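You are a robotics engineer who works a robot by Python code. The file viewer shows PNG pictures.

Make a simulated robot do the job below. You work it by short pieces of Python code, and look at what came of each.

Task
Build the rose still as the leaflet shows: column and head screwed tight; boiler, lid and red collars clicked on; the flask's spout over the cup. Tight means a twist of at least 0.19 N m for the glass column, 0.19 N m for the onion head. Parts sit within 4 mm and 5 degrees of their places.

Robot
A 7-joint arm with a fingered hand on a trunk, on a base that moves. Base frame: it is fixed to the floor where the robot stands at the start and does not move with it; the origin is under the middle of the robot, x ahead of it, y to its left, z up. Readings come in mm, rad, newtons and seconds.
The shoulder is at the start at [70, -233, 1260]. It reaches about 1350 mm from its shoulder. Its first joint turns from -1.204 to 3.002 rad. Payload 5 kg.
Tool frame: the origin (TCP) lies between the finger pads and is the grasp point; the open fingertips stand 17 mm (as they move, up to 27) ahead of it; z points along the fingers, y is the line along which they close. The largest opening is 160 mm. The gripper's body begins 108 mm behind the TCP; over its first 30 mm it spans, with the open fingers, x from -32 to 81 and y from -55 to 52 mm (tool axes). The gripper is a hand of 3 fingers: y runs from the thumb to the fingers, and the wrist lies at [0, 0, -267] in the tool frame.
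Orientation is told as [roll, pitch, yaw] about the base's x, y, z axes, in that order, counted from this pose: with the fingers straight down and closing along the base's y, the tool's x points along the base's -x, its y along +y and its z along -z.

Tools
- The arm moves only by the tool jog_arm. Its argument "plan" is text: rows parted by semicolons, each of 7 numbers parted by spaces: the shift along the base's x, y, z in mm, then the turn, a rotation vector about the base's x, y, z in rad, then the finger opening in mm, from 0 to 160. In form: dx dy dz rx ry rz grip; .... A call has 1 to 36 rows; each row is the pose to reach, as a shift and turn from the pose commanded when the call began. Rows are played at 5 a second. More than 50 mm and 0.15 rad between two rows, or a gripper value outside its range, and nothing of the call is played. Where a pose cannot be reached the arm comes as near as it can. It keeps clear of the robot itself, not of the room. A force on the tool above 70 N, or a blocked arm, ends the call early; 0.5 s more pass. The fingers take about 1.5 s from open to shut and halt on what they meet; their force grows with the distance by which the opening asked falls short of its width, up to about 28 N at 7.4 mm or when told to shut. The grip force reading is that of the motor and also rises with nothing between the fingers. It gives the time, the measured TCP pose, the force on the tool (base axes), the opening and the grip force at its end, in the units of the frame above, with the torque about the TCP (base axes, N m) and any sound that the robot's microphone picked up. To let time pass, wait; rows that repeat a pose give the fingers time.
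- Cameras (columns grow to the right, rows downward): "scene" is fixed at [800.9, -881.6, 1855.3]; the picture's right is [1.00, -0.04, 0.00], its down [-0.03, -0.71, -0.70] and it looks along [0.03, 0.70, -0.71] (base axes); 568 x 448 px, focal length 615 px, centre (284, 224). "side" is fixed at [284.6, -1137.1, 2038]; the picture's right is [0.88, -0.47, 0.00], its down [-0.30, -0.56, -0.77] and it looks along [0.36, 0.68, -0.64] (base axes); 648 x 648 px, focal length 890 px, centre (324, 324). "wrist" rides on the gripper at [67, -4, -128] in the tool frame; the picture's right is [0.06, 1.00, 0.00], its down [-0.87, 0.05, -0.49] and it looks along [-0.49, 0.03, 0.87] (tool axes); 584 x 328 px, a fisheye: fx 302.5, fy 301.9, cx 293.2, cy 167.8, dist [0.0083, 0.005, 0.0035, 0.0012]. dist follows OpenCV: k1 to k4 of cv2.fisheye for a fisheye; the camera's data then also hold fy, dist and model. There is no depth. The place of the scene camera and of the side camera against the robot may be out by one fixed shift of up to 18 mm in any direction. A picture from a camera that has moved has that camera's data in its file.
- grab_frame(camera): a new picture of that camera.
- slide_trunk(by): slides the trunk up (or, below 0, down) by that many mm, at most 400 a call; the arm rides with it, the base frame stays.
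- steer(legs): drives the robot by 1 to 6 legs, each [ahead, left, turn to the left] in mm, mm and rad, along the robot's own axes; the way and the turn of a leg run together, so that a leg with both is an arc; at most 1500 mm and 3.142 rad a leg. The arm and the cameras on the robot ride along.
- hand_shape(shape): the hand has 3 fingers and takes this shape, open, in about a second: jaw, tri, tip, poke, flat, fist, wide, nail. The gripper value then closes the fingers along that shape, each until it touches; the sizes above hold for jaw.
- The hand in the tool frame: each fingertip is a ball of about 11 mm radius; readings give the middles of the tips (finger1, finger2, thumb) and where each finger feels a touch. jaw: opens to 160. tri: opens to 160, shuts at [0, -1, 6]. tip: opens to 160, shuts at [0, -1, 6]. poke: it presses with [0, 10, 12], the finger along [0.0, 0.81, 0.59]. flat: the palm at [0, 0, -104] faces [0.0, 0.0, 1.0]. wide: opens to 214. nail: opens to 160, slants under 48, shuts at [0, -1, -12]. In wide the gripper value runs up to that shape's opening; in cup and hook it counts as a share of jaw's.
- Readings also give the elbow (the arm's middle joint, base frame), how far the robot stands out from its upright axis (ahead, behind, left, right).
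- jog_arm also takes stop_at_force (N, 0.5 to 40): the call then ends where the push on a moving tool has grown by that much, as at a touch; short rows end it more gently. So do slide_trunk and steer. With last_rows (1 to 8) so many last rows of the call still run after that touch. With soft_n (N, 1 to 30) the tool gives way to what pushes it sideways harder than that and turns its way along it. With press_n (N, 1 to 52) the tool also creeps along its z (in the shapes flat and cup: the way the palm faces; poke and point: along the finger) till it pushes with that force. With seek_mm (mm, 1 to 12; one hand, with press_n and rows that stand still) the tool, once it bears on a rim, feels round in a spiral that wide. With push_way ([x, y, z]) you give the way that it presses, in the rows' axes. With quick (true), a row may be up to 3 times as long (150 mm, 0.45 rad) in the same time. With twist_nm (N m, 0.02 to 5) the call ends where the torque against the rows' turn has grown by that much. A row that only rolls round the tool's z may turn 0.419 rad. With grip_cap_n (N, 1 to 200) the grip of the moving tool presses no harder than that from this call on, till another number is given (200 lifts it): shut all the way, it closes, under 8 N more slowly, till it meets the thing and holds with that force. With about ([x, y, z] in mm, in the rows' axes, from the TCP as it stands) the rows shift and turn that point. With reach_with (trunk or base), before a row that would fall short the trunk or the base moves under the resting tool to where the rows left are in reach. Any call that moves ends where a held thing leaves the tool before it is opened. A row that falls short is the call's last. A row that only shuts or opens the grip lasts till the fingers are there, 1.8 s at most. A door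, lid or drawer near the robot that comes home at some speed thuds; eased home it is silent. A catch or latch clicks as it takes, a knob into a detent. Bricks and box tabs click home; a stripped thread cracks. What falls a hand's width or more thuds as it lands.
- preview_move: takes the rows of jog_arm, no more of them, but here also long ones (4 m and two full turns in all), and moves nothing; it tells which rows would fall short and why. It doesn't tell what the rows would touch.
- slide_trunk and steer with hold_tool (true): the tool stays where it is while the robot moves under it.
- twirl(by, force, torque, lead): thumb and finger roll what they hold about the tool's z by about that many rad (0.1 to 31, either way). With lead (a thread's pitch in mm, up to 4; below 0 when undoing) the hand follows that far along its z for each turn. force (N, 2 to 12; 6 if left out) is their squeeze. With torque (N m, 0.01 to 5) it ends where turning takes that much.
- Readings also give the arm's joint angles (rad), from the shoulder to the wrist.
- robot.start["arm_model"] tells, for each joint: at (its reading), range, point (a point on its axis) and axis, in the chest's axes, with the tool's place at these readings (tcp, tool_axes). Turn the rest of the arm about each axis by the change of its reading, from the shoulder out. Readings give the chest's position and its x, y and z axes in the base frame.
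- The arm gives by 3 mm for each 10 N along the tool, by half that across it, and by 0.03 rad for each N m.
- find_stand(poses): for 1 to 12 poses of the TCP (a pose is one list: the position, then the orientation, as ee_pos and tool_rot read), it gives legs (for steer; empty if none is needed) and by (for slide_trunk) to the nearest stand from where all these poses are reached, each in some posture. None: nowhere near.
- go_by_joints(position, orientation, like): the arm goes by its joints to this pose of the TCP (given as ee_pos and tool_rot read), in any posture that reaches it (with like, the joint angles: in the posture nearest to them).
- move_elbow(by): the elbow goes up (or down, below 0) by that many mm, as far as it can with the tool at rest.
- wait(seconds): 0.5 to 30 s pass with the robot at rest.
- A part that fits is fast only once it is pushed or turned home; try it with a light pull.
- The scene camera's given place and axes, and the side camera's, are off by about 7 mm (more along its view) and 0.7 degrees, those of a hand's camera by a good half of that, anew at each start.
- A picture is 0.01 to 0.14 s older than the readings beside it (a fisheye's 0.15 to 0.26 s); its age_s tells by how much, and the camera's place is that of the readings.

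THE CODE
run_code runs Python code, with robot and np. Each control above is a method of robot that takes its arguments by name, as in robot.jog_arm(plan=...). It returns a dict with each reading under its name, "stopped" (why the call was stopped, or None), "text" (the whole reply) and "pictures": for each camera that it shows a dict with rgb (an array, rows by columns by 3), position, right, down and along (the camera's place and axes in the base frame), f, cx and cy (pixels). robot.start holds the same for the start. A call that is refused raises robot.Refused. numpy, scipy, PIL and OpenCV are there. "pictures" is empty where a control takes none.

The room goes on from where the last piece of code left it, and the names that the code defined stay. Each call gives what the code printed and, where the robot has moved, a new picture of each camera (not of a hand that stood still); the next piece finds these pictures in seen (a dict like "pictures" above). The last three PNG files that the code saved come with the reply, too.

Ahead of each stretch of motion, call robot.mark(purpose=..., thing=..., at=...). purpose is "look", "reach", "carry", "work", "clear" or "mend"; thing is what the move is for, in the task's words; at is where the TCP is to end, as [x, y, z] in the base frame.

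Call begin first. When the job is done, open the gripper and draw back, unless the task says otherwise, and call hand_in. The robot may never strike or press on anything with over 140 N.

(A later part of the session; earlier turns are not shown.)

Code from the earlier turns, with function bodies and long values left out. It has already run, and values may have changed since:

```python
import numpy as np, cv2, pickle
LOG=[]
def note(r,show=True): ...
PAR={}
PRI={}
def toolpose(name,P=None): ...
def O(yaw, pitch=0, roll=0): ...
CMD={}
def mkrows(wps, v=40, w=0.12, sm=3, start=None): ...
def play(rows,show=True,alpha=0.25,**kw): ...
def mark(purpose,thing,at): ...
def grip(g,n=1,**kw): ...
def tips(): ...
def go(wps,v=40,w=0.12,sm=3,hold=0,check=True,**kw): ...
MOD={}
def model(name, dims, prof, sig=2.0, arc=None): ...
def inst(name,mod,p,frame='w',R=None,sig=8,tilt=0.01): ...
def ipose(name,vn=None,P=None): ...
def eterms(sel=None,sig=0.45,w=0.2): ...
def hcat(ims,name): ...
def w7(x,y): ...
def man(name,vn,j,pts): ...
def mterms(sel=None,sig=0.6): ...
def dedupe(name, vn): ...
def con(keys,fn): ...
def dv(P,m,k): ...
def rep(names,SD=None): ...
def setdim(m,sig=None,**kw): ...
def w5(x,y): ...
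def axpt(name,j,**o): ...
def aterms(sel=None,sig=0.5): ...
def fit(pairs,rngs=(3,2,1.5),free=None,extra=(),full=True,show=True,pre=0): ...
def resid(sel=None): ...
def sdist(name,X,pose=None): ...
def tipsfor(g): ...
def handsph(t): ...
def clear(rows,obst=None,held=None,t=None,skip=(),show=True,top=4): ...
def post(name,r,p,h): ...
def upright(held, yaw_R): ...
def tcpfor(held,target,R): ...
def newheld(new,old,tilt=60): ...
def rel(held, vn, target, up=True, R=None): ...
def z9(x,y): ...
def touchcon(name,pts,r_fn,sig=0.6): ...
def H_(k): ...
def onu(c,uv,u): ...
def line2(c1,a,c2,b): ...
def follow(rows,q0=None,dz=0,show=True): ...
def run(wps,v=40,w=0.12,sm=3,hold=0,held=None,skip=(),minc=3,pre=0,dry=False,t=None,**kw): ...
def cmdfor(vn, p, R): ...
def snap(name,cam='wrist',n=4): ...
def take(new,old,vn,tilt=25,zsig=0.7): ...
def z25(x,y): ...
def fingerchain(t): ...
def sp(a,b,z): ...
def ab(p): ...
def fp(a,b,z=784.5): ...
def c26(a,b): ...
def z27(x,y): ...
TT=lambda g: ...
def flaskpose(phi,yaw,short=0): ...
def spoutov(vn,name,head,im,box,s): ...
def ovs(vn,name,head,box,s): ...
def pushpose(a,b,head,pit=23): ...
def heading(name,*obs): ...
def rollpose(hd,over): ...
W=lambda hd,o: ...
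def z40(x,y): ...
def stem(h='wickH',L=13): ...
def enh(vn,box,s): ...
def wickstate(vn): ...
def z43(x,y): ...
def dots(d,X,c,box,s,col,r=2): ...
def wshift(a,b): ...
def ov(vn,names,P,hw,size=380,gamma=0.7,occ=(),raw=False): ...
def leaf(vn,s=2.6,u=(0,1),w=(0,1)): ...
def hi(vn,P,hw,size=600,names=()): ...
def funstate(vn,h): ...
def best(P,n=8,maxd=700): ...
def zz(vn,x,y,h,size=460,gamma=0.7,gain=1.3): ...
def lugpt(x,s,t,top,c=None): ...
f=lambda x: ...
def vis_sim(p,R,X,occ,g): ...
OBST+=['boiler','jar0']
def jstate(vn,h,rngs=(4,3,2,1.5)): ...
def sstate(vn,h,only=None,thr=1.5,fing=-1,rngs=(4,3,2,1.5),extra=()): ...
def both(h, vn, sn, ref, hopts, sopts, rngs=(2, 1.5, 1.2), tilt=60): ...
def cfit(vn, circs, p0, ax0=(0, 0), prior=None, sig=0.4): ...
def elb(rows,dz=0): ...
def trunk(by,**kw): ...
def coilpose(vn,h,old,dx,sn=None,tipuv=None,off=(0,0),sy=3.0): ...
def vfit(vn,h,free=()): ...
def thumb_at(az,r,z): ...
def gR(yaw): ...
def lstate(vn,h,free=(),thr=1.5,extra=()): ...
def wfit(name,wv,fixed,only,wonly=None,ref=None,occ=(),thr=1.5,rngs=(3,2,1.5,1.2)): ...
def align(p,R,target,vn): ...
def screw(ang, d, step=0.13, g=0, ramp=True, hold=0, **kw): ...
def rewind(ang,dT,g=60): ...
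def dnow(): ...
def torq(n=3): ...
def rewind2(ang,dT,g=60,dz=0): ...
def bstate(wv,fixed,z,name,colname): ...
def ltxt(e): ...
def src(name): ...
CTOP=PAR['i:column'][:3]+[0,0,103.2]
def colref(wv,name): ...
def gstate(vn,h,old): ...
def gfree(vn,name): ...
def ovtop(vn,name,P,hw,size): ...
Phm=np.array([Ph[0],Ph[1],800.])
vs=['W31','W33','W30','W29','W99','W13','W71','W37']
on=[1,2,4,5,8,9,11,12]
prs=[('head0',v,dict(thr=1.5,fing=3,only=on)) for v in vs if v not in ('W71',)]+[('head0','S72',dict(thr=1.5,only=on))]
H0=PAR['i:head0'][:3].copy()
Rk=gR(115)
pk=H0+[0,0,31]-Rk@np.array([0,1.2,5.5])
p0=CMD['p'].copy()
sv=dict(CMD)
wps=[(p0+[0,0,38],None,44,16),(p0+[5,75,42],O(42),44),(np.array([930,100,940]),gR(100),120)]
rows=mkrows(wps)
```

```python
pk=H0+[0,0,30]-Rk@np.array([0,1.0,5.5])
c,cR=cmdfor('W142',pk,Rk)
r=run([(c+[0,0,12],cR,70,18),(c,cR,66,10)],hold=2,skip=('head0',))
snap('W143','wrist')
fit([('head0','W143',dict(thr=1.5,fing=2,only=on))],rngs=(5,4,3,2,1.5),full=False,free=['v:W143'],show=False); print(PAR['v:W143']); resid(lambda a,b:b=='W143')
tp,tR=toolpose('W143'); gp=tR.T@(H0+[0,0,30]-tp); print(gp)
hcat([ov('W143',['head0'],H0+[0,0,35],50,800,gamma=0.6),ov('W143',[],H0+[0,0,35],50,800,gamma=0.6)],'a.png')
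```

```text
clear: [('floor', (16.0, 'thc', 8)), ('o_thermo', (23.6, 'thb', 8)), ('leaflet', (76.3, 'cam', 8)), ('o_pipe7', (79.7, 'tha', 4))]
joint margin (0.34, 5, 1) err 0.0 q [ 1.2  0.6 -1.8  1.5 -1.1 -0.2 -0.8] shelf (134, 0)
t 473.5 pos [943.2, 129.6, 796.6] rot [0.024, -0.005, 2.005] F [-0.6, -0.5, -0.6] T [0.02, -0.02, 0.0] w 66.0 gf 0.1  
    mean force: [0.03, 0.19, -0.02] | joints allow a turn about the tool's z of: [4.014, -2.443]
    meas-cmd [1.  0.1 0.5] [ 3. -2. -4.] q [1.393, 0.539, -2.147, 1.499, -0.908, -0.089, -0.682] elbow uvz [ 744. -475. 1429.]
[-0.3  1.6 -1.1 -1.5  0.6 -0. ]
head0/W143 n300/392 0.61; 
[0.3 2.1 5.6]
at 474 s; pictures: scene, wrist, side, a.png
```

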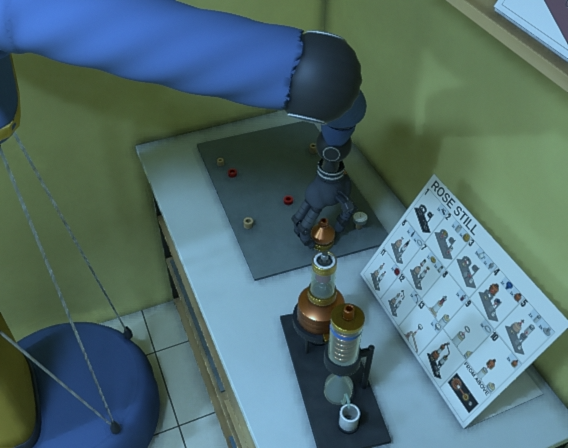

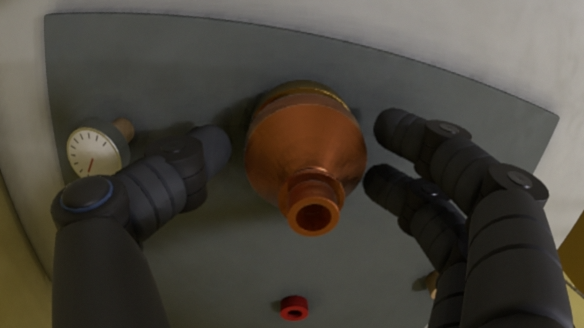

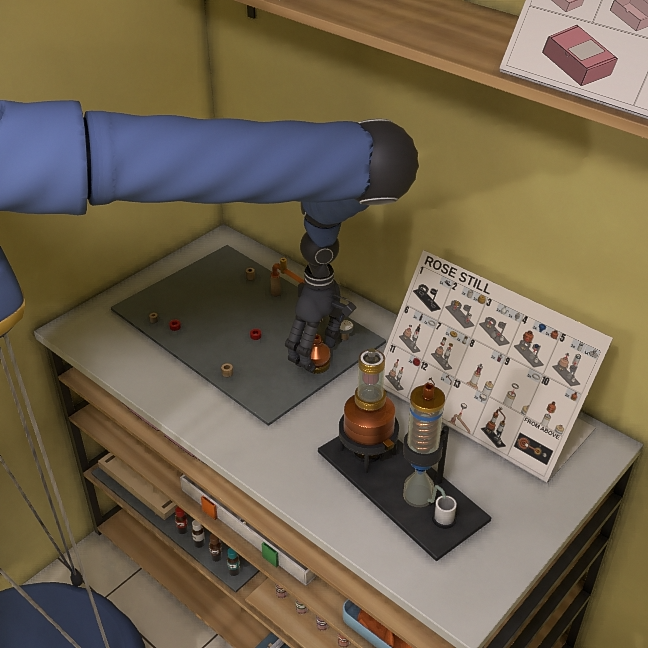

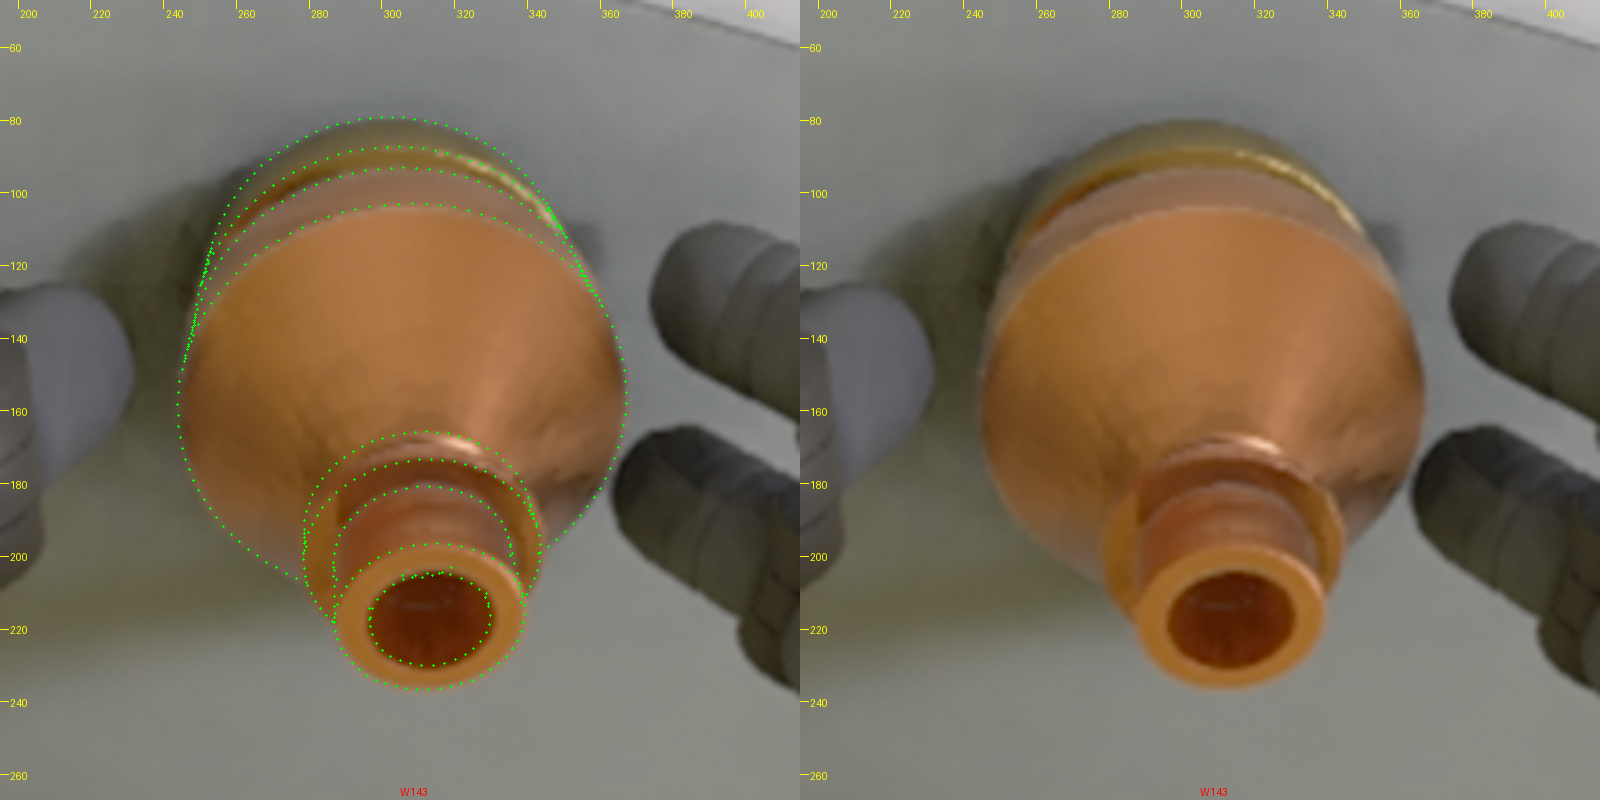

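```python
d_=dict(zip(MOD['head']['names'],PAR['d:head'])); d_['r1']=28.3; d_['r']=27.2; d_['z1']=27.; d_['z4']=65.5
model('head2',d_,'[(24,0),(rn,0),(rn,hn),(r0,hn),(r1,z1),(r,z2),(r3,z3),(r3,z4),(rf,z4),(rf,z5),(rt,z5),(rt,H),(ri,H),(ri,H-14),(0,H-14),(0,13),(24,13),(24,0)]',sig=1.0)
inst('head1','head2',H0); PRI['i:head1'][1][2]=0.7
vs=['W31','W33','W30','W99','W142','W143']
fit([('head1',v,dict(thr=1.5,fing=2,only=on)) for v in vs]+[('head1','S72',dict(thr=1.5,only=on))],rngs=(3,2,1.5,1.2),full=False,free=['i:head1','d:head2']+['v:'+v for v in ['W31','W33','W30','W142','W143']],show=False)
print(PAR['i:head1'],{k:round(float(x),1) for k,x in zip(MOD['head2']['names'],PAR['d:head2'])}); resid(lambda a,b:a=='head1')
H1=PAR['i:head1'][:3].copy()
tp,tR=toolpose('W143'); gp=tR.T@(H1+[0,0,30]-tp); print(gp,PAR['v:W143'])
sh=tR@np.array([gp[0],gp[1]-1.0,0]); c=CMD['p']+sh; cR=CMD['R'].copy()
r=play([(c,cR,60),(c,cR,0)],grip_cap_n=12)
snap('W144','wrist')
take('headH','head1','W143',tilt=40,zsig=0.7); OBST.remove('head0'); PAR['i:headH'][:2]-=[gp[0],gp[1]-1.0]
fit([('headH','W144',dict(thr=1.5,fing=0,only=on))],rngs=(4,3,2,1.5),full=False,free=['i:headH'],show=False); print(PAR['i:headH']); resid(lambda a,b:b=='W144')
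P,Rq=ipose('headH','W144'); print(P-H1,Rq[:2,2]*1000,tips())
hcat([ov('W144',['headH'],H0+[0,0,35],50,800,gamma=0.6)],'a.png')
```

```text
[941.6 130.2 760.2   0.   -0. ] {'rn': 28.2, 'hn': 16.5, 'r0': 22.0, 'z1': 27.1, 'r': 27.7, 'z2': 39.8, 'r3': 8.7, 'z3': 63.0, 'z4': 65.9, 'rf': 12.1, 'z5': 68.5, 'rt': 8.9, 'H': 77.9, 'ri': 5.9, 'r1': 28.6}
head1/W31 n225/283 0.42; head1/W33 n223/277 0.45; head1/W30 n207/260 0.43; head1/W99 n156/207 0.47; head1/W142 n216/328 0.44; head1/W143 n306/390 0.40; head1/S72 n100/131 0.37; 
[-0.1  2.1  5.9] [-0.2  1.2 -0.4 -1.6  1.1 -0. ]
t 475.0 pos [942.4, 130.1, 797.2] rot [0.024, -0.005, 2.005] F [-0.7, 0.0, 0.1] T [0.01, 0.05, 0.0] w 48.8 gf 11.9  
    touch: [[11.8, 26.9, 6.8], [-12.7, 28.9, 6.9], [-2.1, -27.1, 5.6]] | joints allow a turn about the tool's z of: [4.014, -2.443]
    meas-cmd [1.3 1.  1. ] [ 3. -2. -4.] q [1.393, 0.541, -2.147, 1.501, -0.908, -0.091, -0.682] elbow uvz [ 747. -478. 1431.]
[ 0.   0.7 36.   4.2  2.3]
headH/W144 n314/371 0.45; 
[ 0.5 -1.3  1.1] [ 1.5 -5.2] [[ 14.9  35.3   6.3]
 [-15.5  36.1   6.4]
 [  0.1 -35.6   5.4]]
at 475 s; pictures: scene, wrist, side, a.png
```

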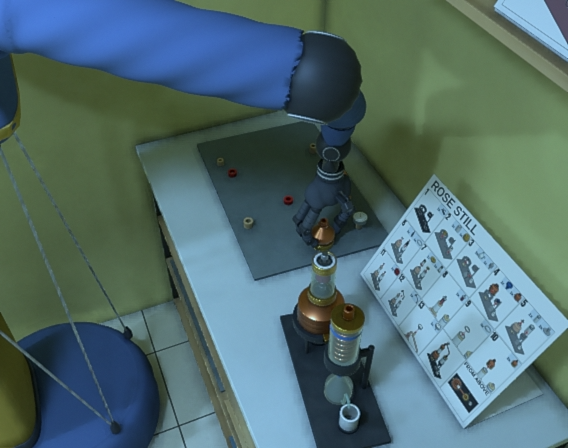

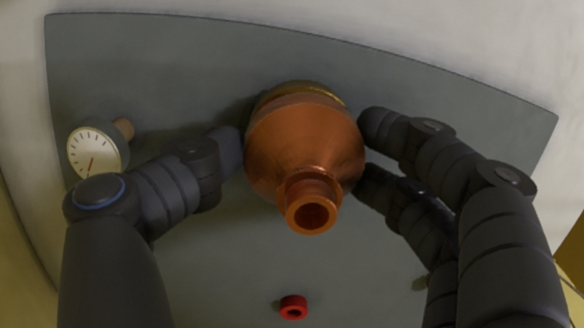

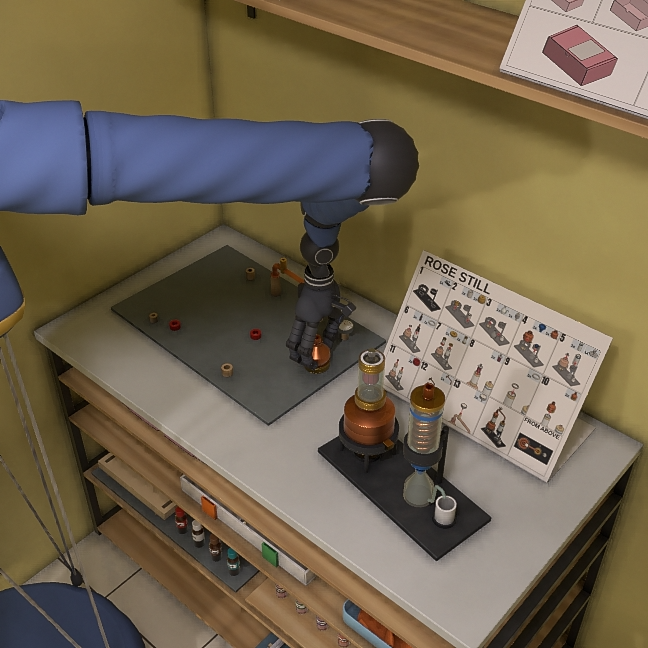

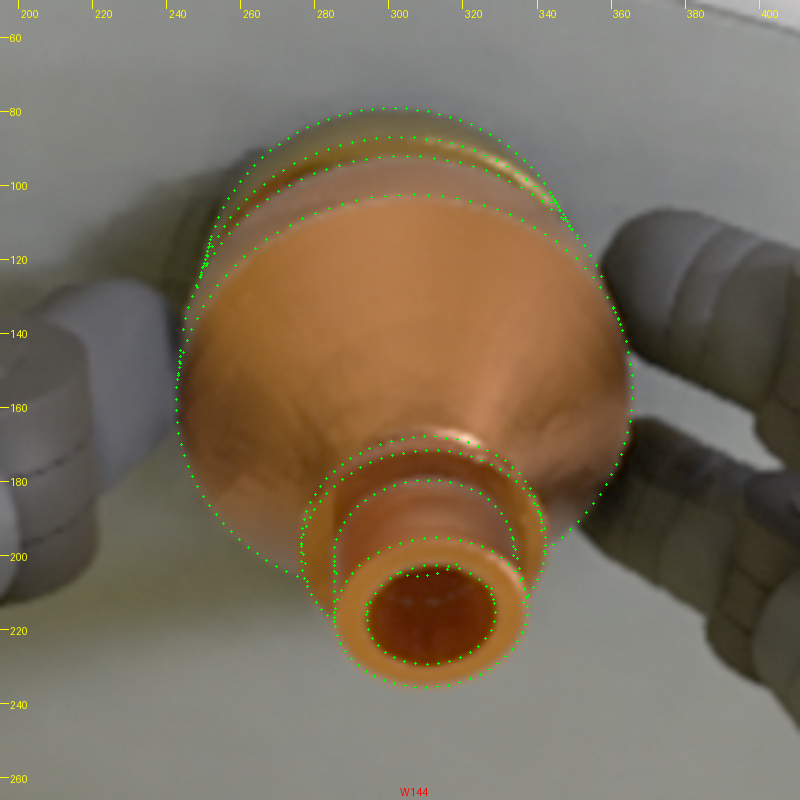

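```python
Rs=upright('headH',gR(222)); ph=tcpfor('headH',CTOP+[0,0,7],Rs); print(ph)
c=CMD['p'].copy()
mark('carry','onion head',(ph-[0,0,11]).tolist())
wps=[(c+[0,0,45],CMD['R'],0,14),(c+[-10,-25,190],gR(150),0),(np.array([915,-50,1088]),gR(208),0),(ph+[0,0,36],Rs,0),(ph,Rs,0,12)]
rows=mkrows(wps); print([np.round(x[0]-ph).tolist() for x in rows[-9:]])
r=run(wps,hold=4,held='headH',minc=-4,skip=('sieve','basket'))
snap('W145','wrist'); snap('S73','side',6); snap('C63','scene',6)
q,Rq=ipose('headH','W145'); inst('hW','head2',q,tilt=40)
p,R=wfit('hW','W145',['S73','C63'],on,ref=colref('W145','hW'),rngs=(4,3,2,1.5)); print(p-CTOP)
hcat([ov('W145',['hW','column'],CTOP+[0,0,20],60,640,gamma=0.7),ov('S73',['hW','column'],CTOP+[0,0,25],60,640,gamma=0.7),ov('C63',['hW','column'],CTOP+[0,0,25],60,640,gamma=0.7)],'b.png')
```

```text
[ 909.2 -139.7 1048.7]
[[9.0, 121.0, 18.0], [7.0, 101.0, 29.0], [5.0, 74.0, 36.0], [3.0, 40.0, 37.0], [1.0, 13.0, 32.0], [0.0, 0.0, 24.0], [0.0, 0.0, 12.0], [0.0, 0.0, 4.0], [0.0, 0.0, 0.0]]
clear: [('floor*', (-3.0, 'held', 0)), ('column*', (7.0, 'held', 23)), ('floor', (15.8, 'thc', 0)), ('column', (28.2, 'thc', 27))]
joint margin (0.21, 5, 19) err 0.0 q [ 1.7  1.2 -2.1  2.  -1.2 -0.1 -2.7] shelf (45, 14)
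t 480.7 pos [910.8, -140.3, 1048.3] rot [0.028, 0.003, -2.409] F [-1.6, -0.1, -1.0] T [0.01, 0.04, 0.02] w 48.4 gf 11.9  
    mean force: [-0.35, 0.02, -1.69] | touch: [[11.9, 26.8, 7.5], [-12.7, 28.4, 7.7], [-2.0, -26.8, 6.1]] | joints allow a turn about the tool's z of: [5.76, -0.349]
    meas-cmd [ 1.6 -0.6 -0.4] [-0. -2. -0.] q [1.826, 1.129, -2.206, 2.016, -1.173, -0.103, -2.683] elbow uvz [ 519. -713. 1586.]
hW base [911.94, -141.28, 1011.23] tilt [-6.6 -8.1] in hand [-0.15, 0.88, 36.65] v [-0.4  0.2 -0.6 -1.1 -1.2 -0. ]
hW/W145 n302/369 0.59; hW/S73 n117/154 0.49; hW/C63 n102/147 0.57; tripod/W145 n53/103 0.47; boiler/W145 n66/68 0.35; column/W145 n108/148 0.44; 
[ 1.6 -0.5  5.5]
at 481 s; pictures: scene, wrist, side, b.png
```

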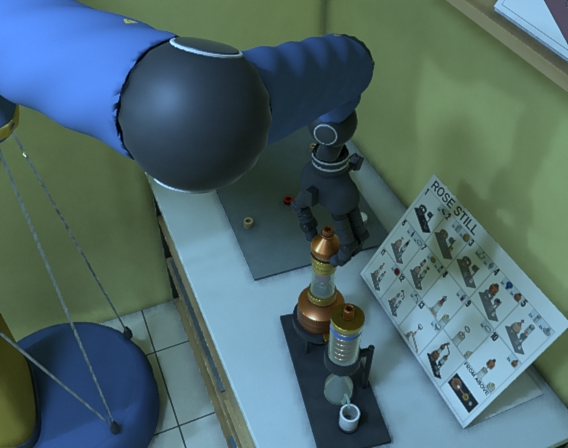

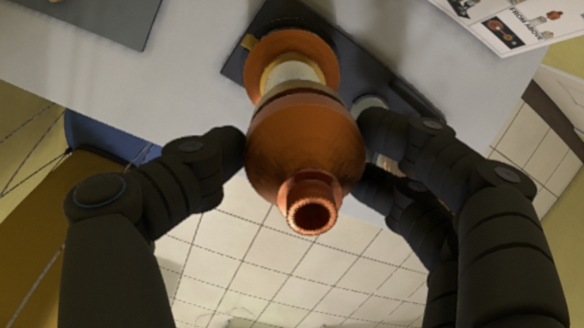

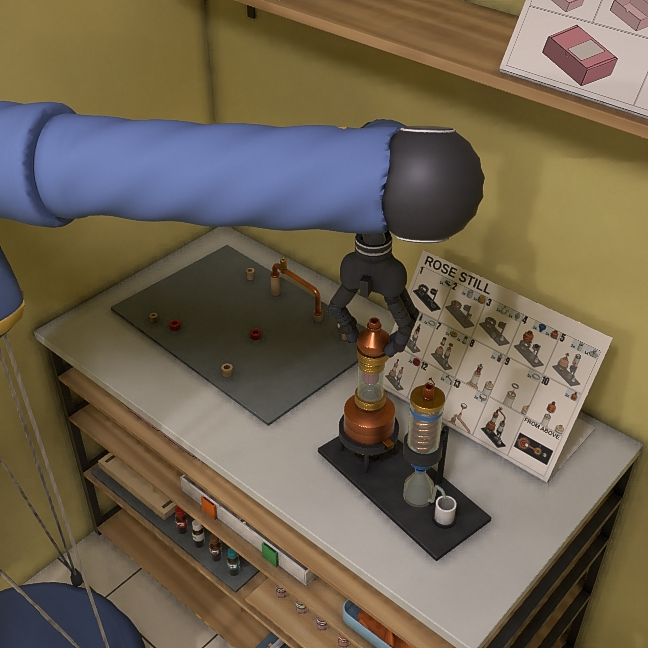

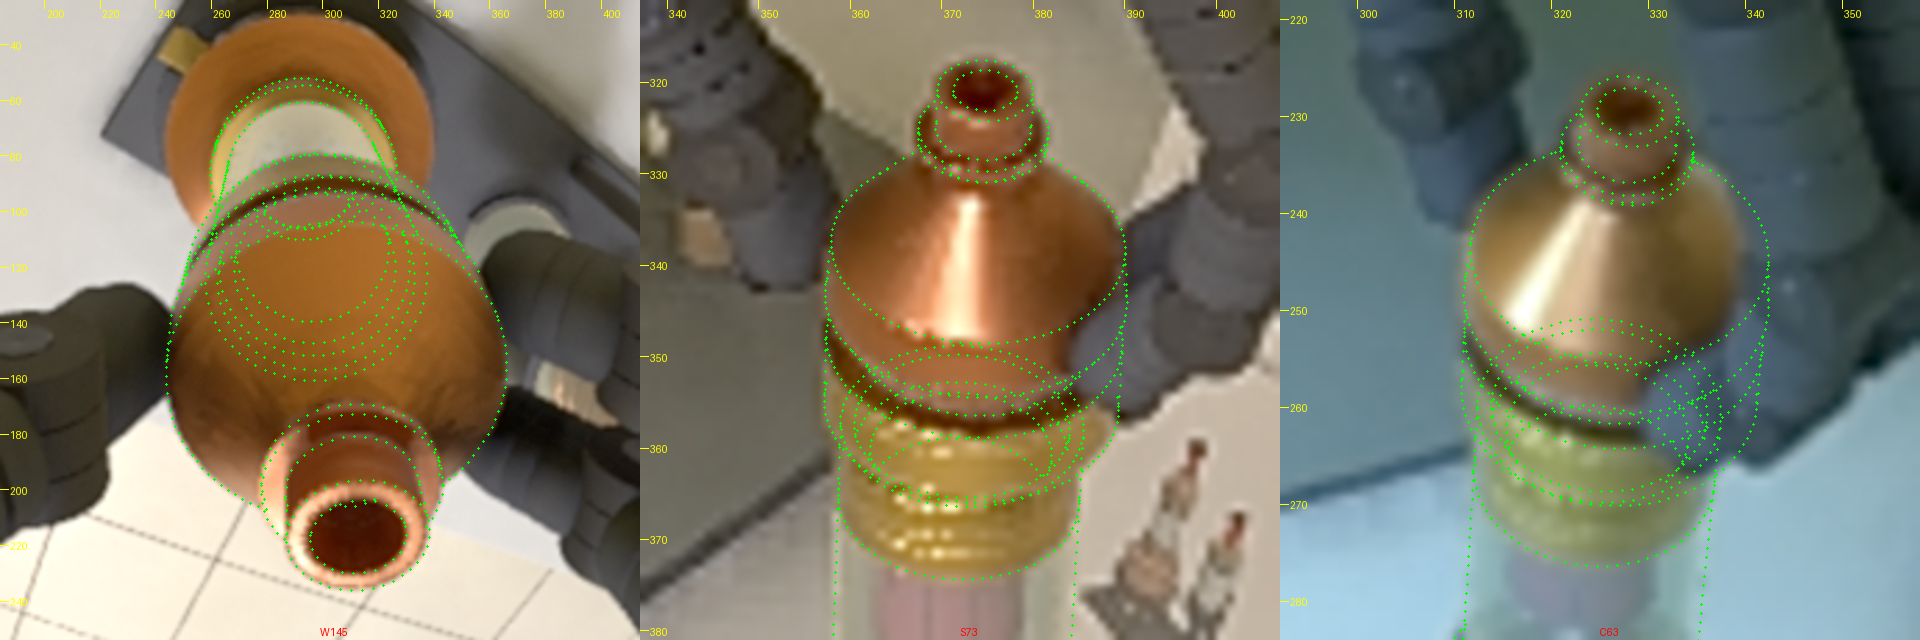

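```python
CT2=np.array([910.15,-140.55,CTOP[2]])
c,cR=align(p,R,CT2,'W145'); print(c,CMD['p'])
r=play([(c+[0,0,z],cR,0) for z in (4,2,1,1,1)])
snap('W146','wrist'); snap('S74','side',6); snap('C64','scene',6)
tp,tR=toolpose('W146'); inst('hW2','head2',tp+tR@np.array([-0.15,0.88,36.65]),tilt=40)
p,R=wfit('hW2','W146',['S74','C64'],on,ref=colref('W146','hW2'),rngs=(3,2,1.5)); print(p-CT2)
```

```text
[ 907.6 -138.6 1043.2] [ 909.2 -139.7 1048.7]
t 481.9 pos [908.3, -139.4, 1044.8] rot [0.027, -0.01, -2.409] F [-0.1, -0.8, -1.3] T [-0.04, 0.01, 0.01] w 48.4 gf 11.2  
    mean force: [0.14, 0.27, -1.6] | touch: [[12.0, 26.9, 6.8], [-13.4, 27.8, 6.1], [-2.5, -26.1, 6.5]] | joints allow a turn about the tool's z of: [5.585, -0.349]
    meas-cmd [ 0.7 -0.8  0.6] [-0.  2. -0.] q [1.817, 1.117, -2.206, 2.007, -1.175, -0.098, -2.677] elbow uvz [ 527. -708. 1587.]
hW2 base [910.38, -140.47, 1007.49] tilt [-2.8 -4.1] in hand [-0.0, 0.96, 36.66] v [ 0.4  0.1 -0.3 -1.  -0.2 -0. ]
hW2/W146 n292/369 0.53; hW2/S74 n114/154 0.42; hW2/C64 n109/147 0.51; tripod/W146 n56/103 0.53; boiler/W146 n67/69 0.35; column/W146 n104/149 0.34; 
[0.2 0.1 1.8]
at 482 s; pictures: scene, wrist, side
```

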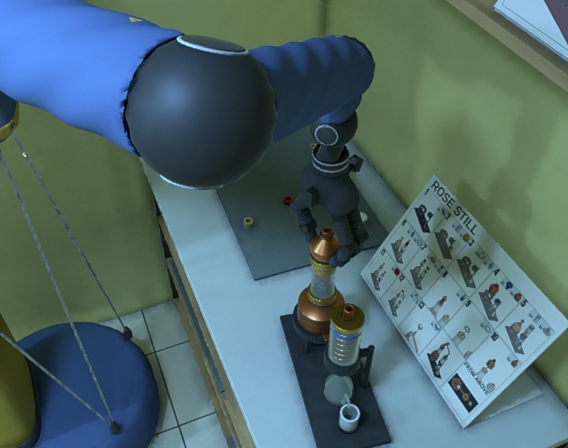

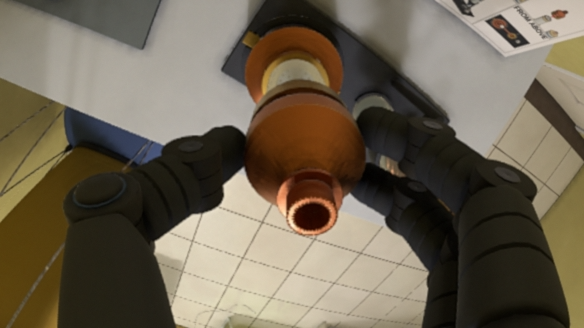

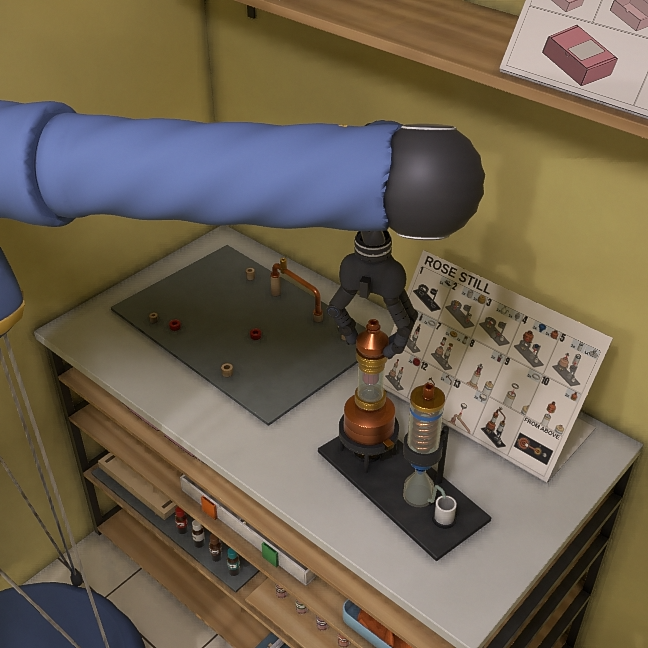

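```python
c=CMD['p']+[-0.1,0,0]; cR=CMD['R'].copy()
r=go([(c+[0,0,-11],cR,0,0.9)],sm=1,check=False,stop_at_force=2.5)
snap('W147','wrist'); snap('S75','side',6); snap('C65','scene',6)
tp,tR=toolpose('W147'); inst('hW3','head2',tp+tR@np.array([0,0.96,36.65]),tilt=40)
p,R=wfit('hW3','W147',['S75','C65'],on,ref=colref('W147','hW3'),rngs=(3,2,1.5)); print(p-CT2)
```

```text
t 484.4 pos [908.9, -137.9, 1038.8] rot [0.027, -0.01, -2.409] F [1.2, -0.1, -4.1] T [-0.01, -0.03, -0.03] w 48.2 gf 11.9 STOP: stopped in row 10: the force on the tool changed by as much as was asked; the commanded pose now lies on the row's line, as far along as the tool got
    touch: [[12.2, 27.0, 6.6], [-12.9, 27.7, 7.3], [-2.1, -25.6, 6.1]] | joints allow a turn about the tool's z of: [5.76, -0.349] | heard: pop | stopped in row 10: the force on the tool changed by as much as was asked; the commanded pose now lies on the row's line, as far along as the tool got
    meas-cmd [1.4 0.7 5.6] [-0.  2. -0.] q [1.805, 1.115, -2.206, 2.005, -1.166, -0.106, -2.679] elbow uvz [ 530. -706. 1582.]
hW3 base [910.09, -140.71, 999.73] tilt [1.2 4.1] in hand [-0.11, 1.32, 36.77] v [ 0.3 -0.5 -1.7 -0.9 -0.5 -0. ]
hW3/W147 n289/369 0.56; hW3/S75 n118/154 0.58; hW3/C65 n100/147 0.57; tripod/W147 n55/102 0.51; boiler/W147 n68/70 0.36; column/W147 n98/138 0.38; 
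[-0.1 -0.2 -6. ]
at 484 s; pictures: scene, wrist, side
```

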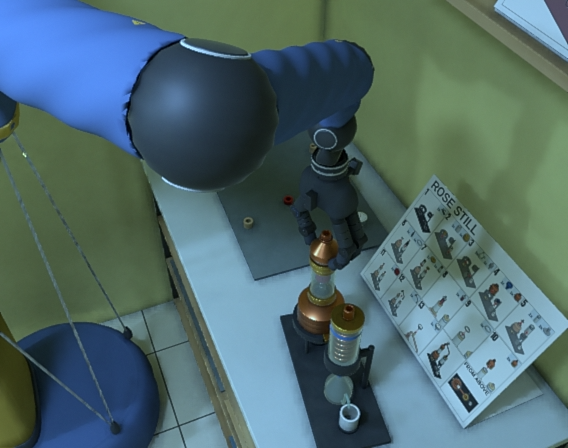

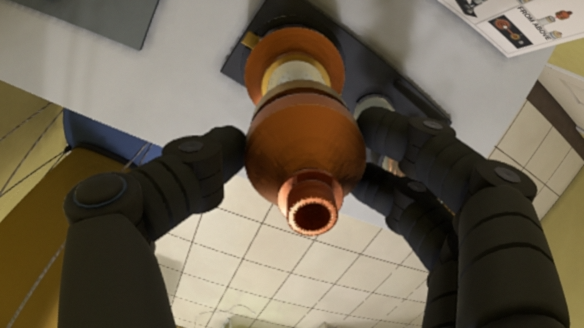

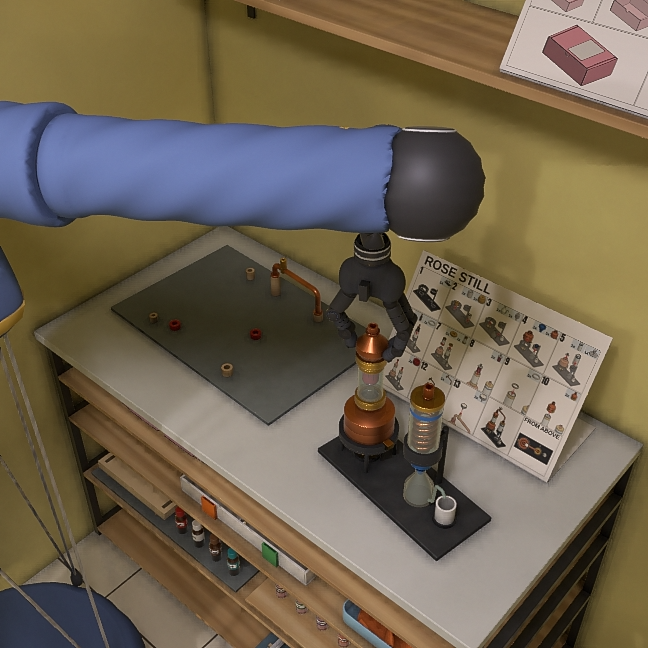

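```python
k=(tp[2]-p[2])/R[2,2]; d=p+R[:,2]*k-tp; d[2]=0; dT=tR.T@d; dT[2]=0; print(dT)
mark('work','onion head',CMD['p'].tolist())
y0=r['tool_rot'][2]; tot=0
def turn(ang,step,**kw):
    global tot
    y=LOG[-1]['tool_rot'][2]
    r=screw(ang,dnow(),step=step,**kw); tot+=(y-r['tool_rot'][2]+0.3)%(2*np.pi)-0.3; print('total turned %.2f'%tot); return r
r=turn(4.0,0.112,press_n=3,twist_nm=0.11,grip_cap_n=16)
if not r['stopped']: r=turn(1.55,0.112,press_n=3,twist_nm=0.11)
snap('W148','wrist'); snap('S76','side',6); snap('C66','scene',6)
inst('hW4','head2',CT2+[0,0,-8],tilt=20)
p,R=wfit('hW4','W148',['S76','C66'],on,ref=colref('W148','hW4'),rngs=(4,3,2,1.5)); print(p-CT2)
```

```text
[-0.5  2.8  0. ]
t 492.0 pos [908.7, -143.9, 1036.2] rot [0.029, -0.003, -0.129] F [-1.9, 0.6, 2.1] T [-0.03, 0.0, 0.02] w 48.1 gf 16.0  
    touch: [[12.6, 26.4, 5.4], [-13.4, 27.7, 7.6], [-1.7, -25.6, 5.8]] | joints allow a turn about the tool's z of: [1.745, -4.189]
    meas-cmd [-0.9 -0.8 -2.6] [ 3.  7. -3.] q [1.491, 1.213, -1.792, 1.984, -1.281, -0.143, 1.234] elbow uvz [ 486. -727. 1516.]
total turned 4.00
t 495.3 pos [907.4, -140.1, 1035.2] rot [0.025, -0.005, -1.68] F [-1.2, -0.6, 1.4] T [0.0, 0.04, 0.02] w 48.1 gf 16.0  
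    touch: [[12.3, 27.0, 6.2], [-12.7, 27.6, 6.9], [-1.2, -25.8, 5.7]] | joints allow a turn about the tool's z of: [0.175, -5.76]
    meas-cmd [ 0.6  0.3 -1. ] [-2.  4. -1.] q [1.389, 1.197, -1.665, 1.997, -1.354, -0.201, 2.817] elbow uvz [ 492. -722. 1495.]
total turned 5.55
hW4 base [910.32, -140.76, 997.11] tilt [0.8 2.8] in hand [-0.43, 1.2, 36.44] v [ 0.4 -0.2 -1.4 -0.4 -3.4 -1.6]
hW4/W148 n312/364 0.46; hW4/S76 n118/154 0.47; hW4/C66 n114/147 0.60; tripod/W148 n55/102 0.50; boiler/W148 n68/71 0.34; column/W148 n94/137 0.39; lid/W148 n53/122 0.84; 
[ 0.2 -0.2 -8.6]
at 495 s; pictures: scene, wrist, side
```

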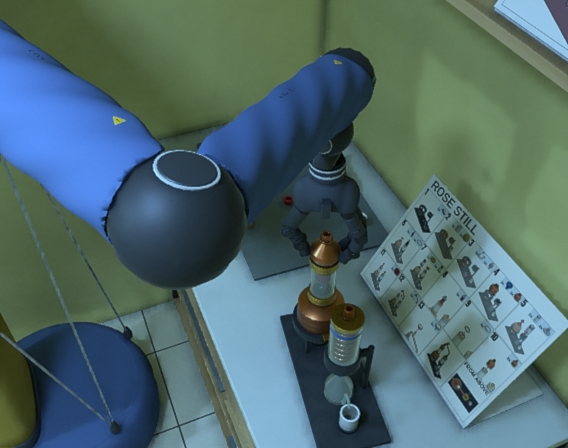

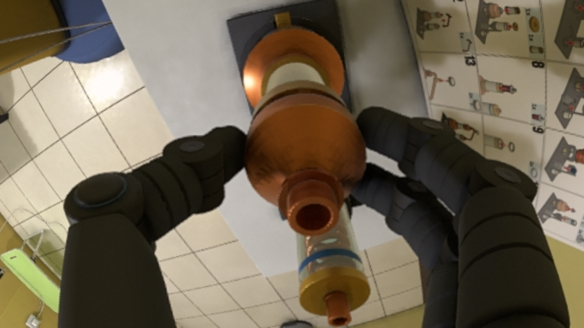

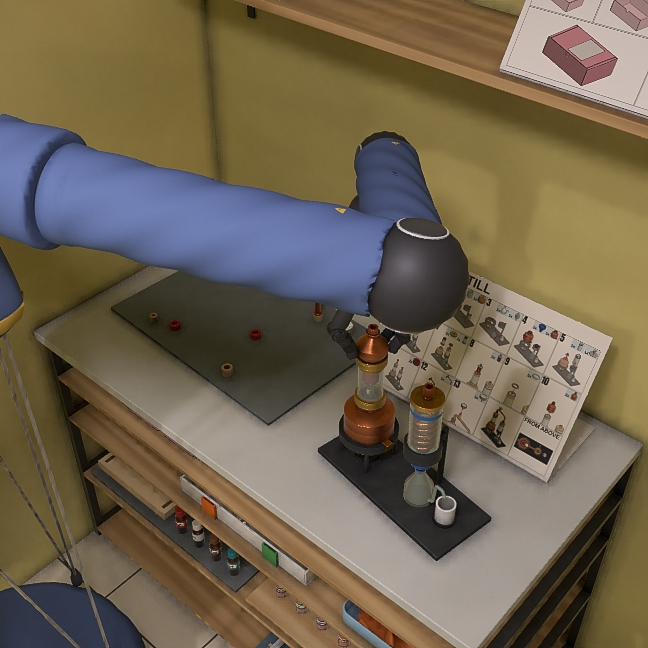

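```python
dT=np.array([-0.3,2.2,0])
r=grip(70)
r=play(rewind2(5.5,dT,g=70,dz=-0.5))
snap('W149','wrist'); snap('S77','side',6); snap('C67','scene',6)
inst('hW5','head2',CT2+[0,0,-8.6],tilt=20)
p,R=wfit('hW5','W149',['S77','C67'],on,ref=colref('W149','hW5'),rngs=(4,3,2,1.5)); print(p-CT2)
tp,tR=toolpose('W149'); gp=tR.T@(p+R[:,2]*30-tp); print('grip point in tool',gp,tR.T@R[:,2])
```

```text
t 496.4 pos [908.0, -139.9, 1033.7] rot [0.028, -0.005, -1.678] F [0.7, -0.5, 0.7] T [-0.03, 0.02, -0.02] w 69.5 gf 0.0  
    mean force: [0.14, 0.48, 0.67] | joints allow a turn about the tool's z of: [0.175, -5.76]
    meas-cmd [ 0.6  0.2 -1.5] [-0. -3.  2.] q [1.388, 1.199, -1.665, 1.998, -1.353, -0.202, 2.815] elbow uvz [ 488. -724. 1495.]
t 500.3 pos [909.4, -137.4, 1032.9] rot [0.026, -0.013, -2.458] F [0.0, -0.2, 0.6] T [-0.02, 0.01, 0.01] w 69.9 gf 0.0  
    joints allow a turn about the tool's z of: [5.585, -0.349]
    meas-cmd [ 1.   1.3 -1.8] [-6.  6.  5.] q [1.597, 1.162, -1.925, 1.993, -1.286, -0.148, -2.658] elbow uvz [ 512. -715. 1528.]
hW5 base [910.74, -140.49, 996.95] tilt [-6.5 -2.7] in hand [0.5, 2.32, 35.91] v [-0.  -0.2 -0.7 -0.6 -1.4 -0. ]
hW5/W149 n294/391 0.51; hW5/S77 n116/154 0.49; hW5/C67 n100/147 0.60; tripod/W149 n58/102 0.51; boiler/W149 n70/71 0.35; column/W149 n95/137 0.34; 
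[ 0.6  0.1 -8.7]
grip point in tool [-0.   3.1  5.9] [-0.  0. -1.]
at 500 s; pictures: scene, wrist, side
```

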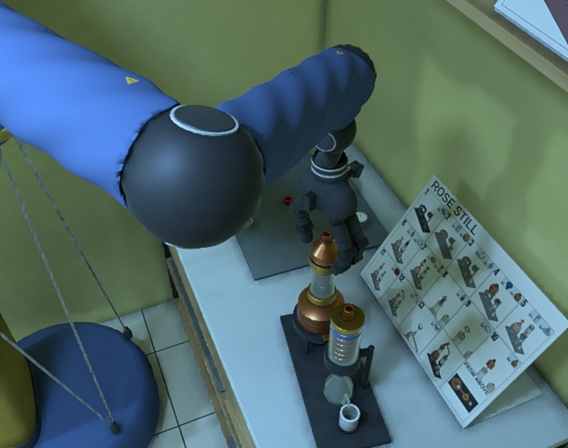

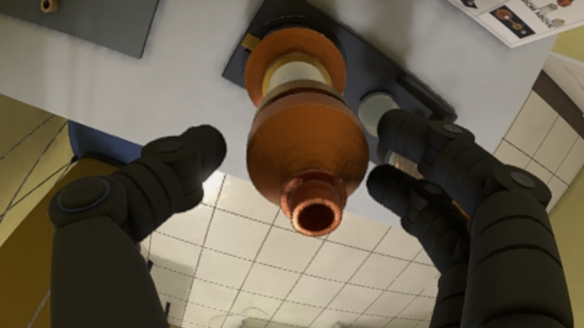

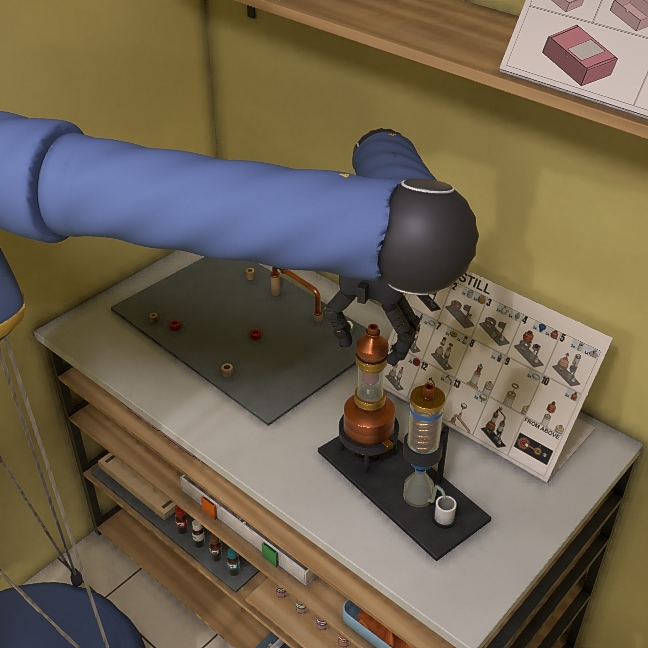

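```python
sh=tR@np.array([gp[0]+0.1,gp[1]-1.7,0]); sh[2]=0
r=play([(CMD['p']+sh,CMD['R'],62),(CMD['p']+sh,CMD['R'],0)],grip_cap_n=16)
dT=np.array([-0.2,1.9,0])
r=turn(3.7,0.104,press_n=3,twist_nm=0.11)
if not r['stopped']: r=turn(1.7,0.104,press_n=3,twist_nm=0.11)
```

```text
t 502.1 pos [907.9, -138.1, 1033.8] rot [0.026, -0.013, -2.458] F [-0.2, 1.2, 0.6] T [-0.02, -0.01, 0.02] w 49.1 gf 16.3  
    touch: [[11.2, 28.0, 6.3], [-12.2, 26.4, 7.3], [0.1, -25.7, 5.2]] | joints allow a turn about the tool's z of: [5.585, -0.349]
    meas-cmd [-1.4  1.6 -0.9] [-6.  6.  5.] q [1.597, 1.164, -1.925, 1.993, -1.286, -0.148, -2.66] elbow uvz [ 512. -717. 1532.]
t 509.8 pos [910.8, -142.7, 1031.0] rot [0.03, -0.003, 0.117] F [-1.2, -1.0, 3.3] T [-0.03, 0.03, 0.04] w 48.9 gf 16.2  
    touch: [[11.4, 27.4, 5.3], [-11.4, 27.4, 6.3], [0.8, -27.0, 4.8]] | joints allow a turn about the tool's z of: [2.094, -3.84]
    meas-cmd [ 0.4  0.6 -3.7] [ 5.  3. -3.] q [1.342, 1.216, -1.6, 1.972, -1.349, -0.161, 0.972] elbow uvz [ 482. -730. 1482.]
total turned 9.26
t 513.6 pos [908.5, -140.9, 1030.3] rot [0.028, -0.005, -1.58] F [-3.0, 0.7, 2.3] T [-0.02, 0.04, 0.05] w 48.9 gf 15.9  
    touch: [[11.7, 27.8, 5.8], [-12.2, 26.6, 6.1], [0.6, -25.9, 4.7]] | joints allow a turn about the tool's z of: [0.349, -5.585]
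    meas-cmd [-0.4 -0.3 -0.7] [-2.  2.  3.] q [1.246, 1.201, -1.482, 1.99, -1.415, -0.227, 2.702] elbow uvz [ 484. -727. 1463.]
total turned 10.96
at 514 s; pictures: scene, wrist, side
```

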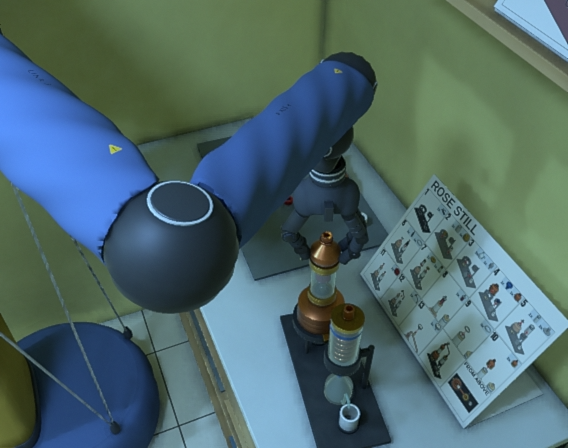

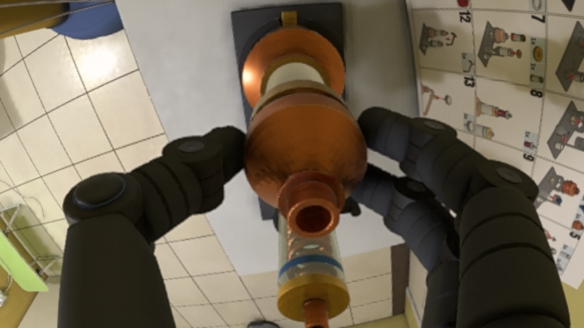

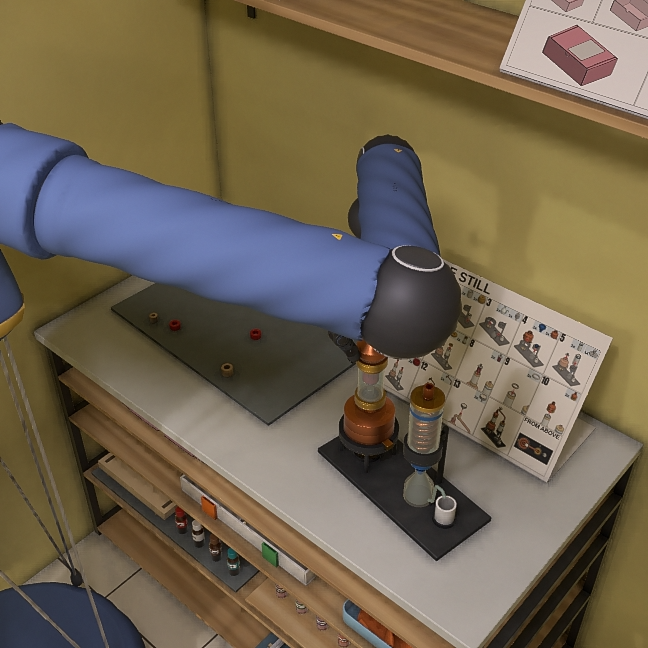

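```python
r=grip(70)
r=play(rewind2(3.0,dT,g=70,dz=1.0))
snap('W150','wrist'); snap('S78','side',6); snap('C68','scene',6)
inst('hW6','head2',CT2+[0,0,-11],tilt=20)
p,R=wfit('hW6','W150',['S78','C68'],on,ref=colref('W150','hW6'),rngs=(4,3,2,1.5)); print(p-CT2)
tp,tR=toolpose('W150'); gp=tR.T@(p+R[:,2]*30-tp); print('grip point in tool',gp,tR.T@R[:,2])
```

```text
t 514.7 pos [908.8, -140.8, 1029.8] rot [0.03, -0.005, -1.579] F [-0.3, 0.1, 1.1] T [-0.01, -0.02, 0.0] w 69.8 gf 0.0  
    mean force: [-0.78, 0.4, 1.26] | joints allow a turn about the tool's z of: [0.349, -5.585]
    meas-cmd [ 0.3  0.1 -0.5] [-0. -2.  1.] q [1.244, 1.201, -1.482, 1.991, -1.414, -0.229, 2.7] elbow uvz [ 483. -721. 1466.]
t 517.1 pos [911.4, -141.8, 1030.2] rot [0.034, -0.009, 1.425] F [-0.2, -0.2, 0.0] T [0.0, 0.03, -0.02] w 70.5 gf 0.0  
    joints allow a turn about the tool's z of: [3.316, -2.618]
    meas-cmd [-0.8 -0.2 -1.1] [5. 5. 5.] q [1.386, 1.194, -1.656, 1.948, -1.358, -0.129, -0.33] elbow uvz [ 493. -724. 1491.]
hW6 base [910.12, -140.79, 994.91] tilt [-2.5 -5.1] in hand [0.64, 1.43, 34.57] v [ 0.8  0.6 -0.7  0.2 -1.1 -0. ]
hW6/W150 n314/390 0.43; hW6/S78 n114/154 0.49; hW6/C68 n106/147 0.50; tripod/W150 n49/100 0.58; boiler/W150 n69/72 0.38; column/W150 n95/138 0.46; 
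[ -0.   -0.2 -10.8]
grip point in tool [0.5 2.4 4.6] [-0.  0. -1.]
at 517 s; pictures: scene, wrist, side
```

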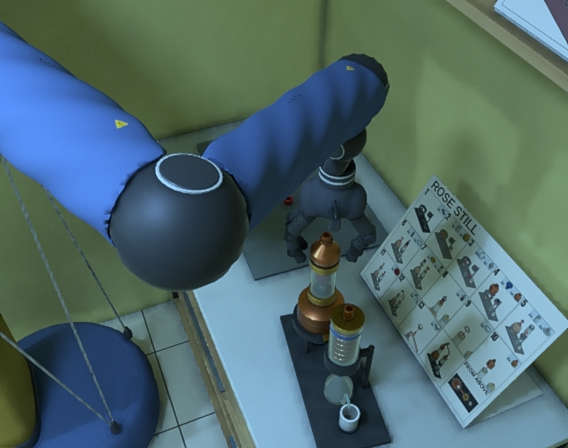

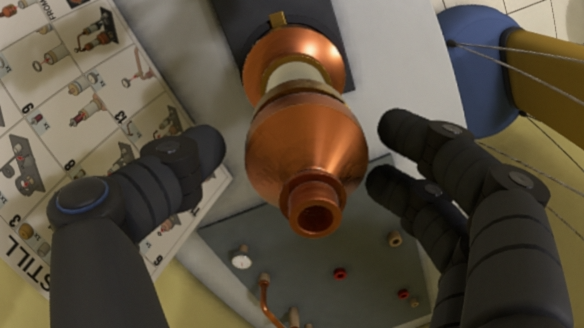

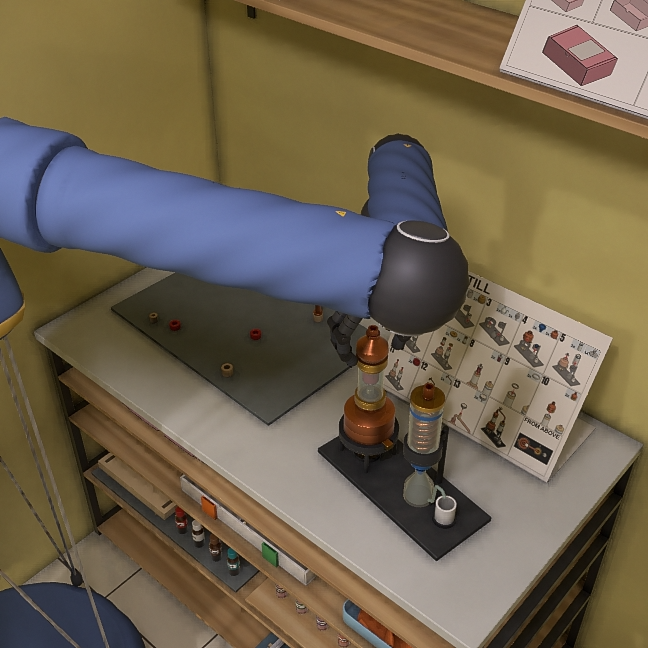

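```python
sh=tR@np.array([gp[0]+0.1,gp[1]-1.6,0]); sh[2]=1.0
r=play([(CMD['p']+sh,CMD['R'],62),(CMD['p']+sh,CMD['R'],0)],grip_cap_n=18)
r=turn(2.9,0.09,press_n=3,twist_nm=0.11)
```

```text
t 518.6 pos [911.0, -142.2, 1031.2] rot [0.03, -0.011, 1.419] F [1.2, 2.0, 0.4] T [0.02, 0.03, 0.03] w 49.2 gf 18.2  
    touch: [[12.7, 27.3, 7.7], [-12.4, 26.5, 6.9], [1.4, -27.1, 5.7]] | joints allow a turn about the tool's z of: [3.316, -2.618]
    meas-cmd [-0.3 -0.1 -1.1] [ 6.  1. -1.] q [1.386, 1.196, -1.655, 1.95, -1.36, -0.129, -0.325] elbow uvz [ 493. -724. 1491.]
t 522.5 pos [908.9, -143.4, 1031.9] rot [0.036, -0.005, 0.054] F [0.3, 0.0, -0.1] T [-0.01, -0.02, -0.09] w 48.2 gf 17.9 STOP: stopped in row 17: the torque grew by the amount asked; the commanded pose is now the measured one
    touch: [[13.3, 28.3, 7.3], [-13.0, 26.9, 6.5], [1.3, -26.0, 6.0]] | joints allow a turn about the tool's z of: [1.92, -4.014] | stopped in row 17: the torque grew by the amount asked; the commanded pose is now the measured one
    meas-cmd [ 1.3 -1.8 -0.4] [   7.   -6. 1534.] q [1.292, 1.222, -1.541, 1.976, -1.36, -0.173, 1.03] elbow uvz [ 475. -734. 1477.]
total turned 12.32
at 522 s; pictures: scene, wrist, side
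```

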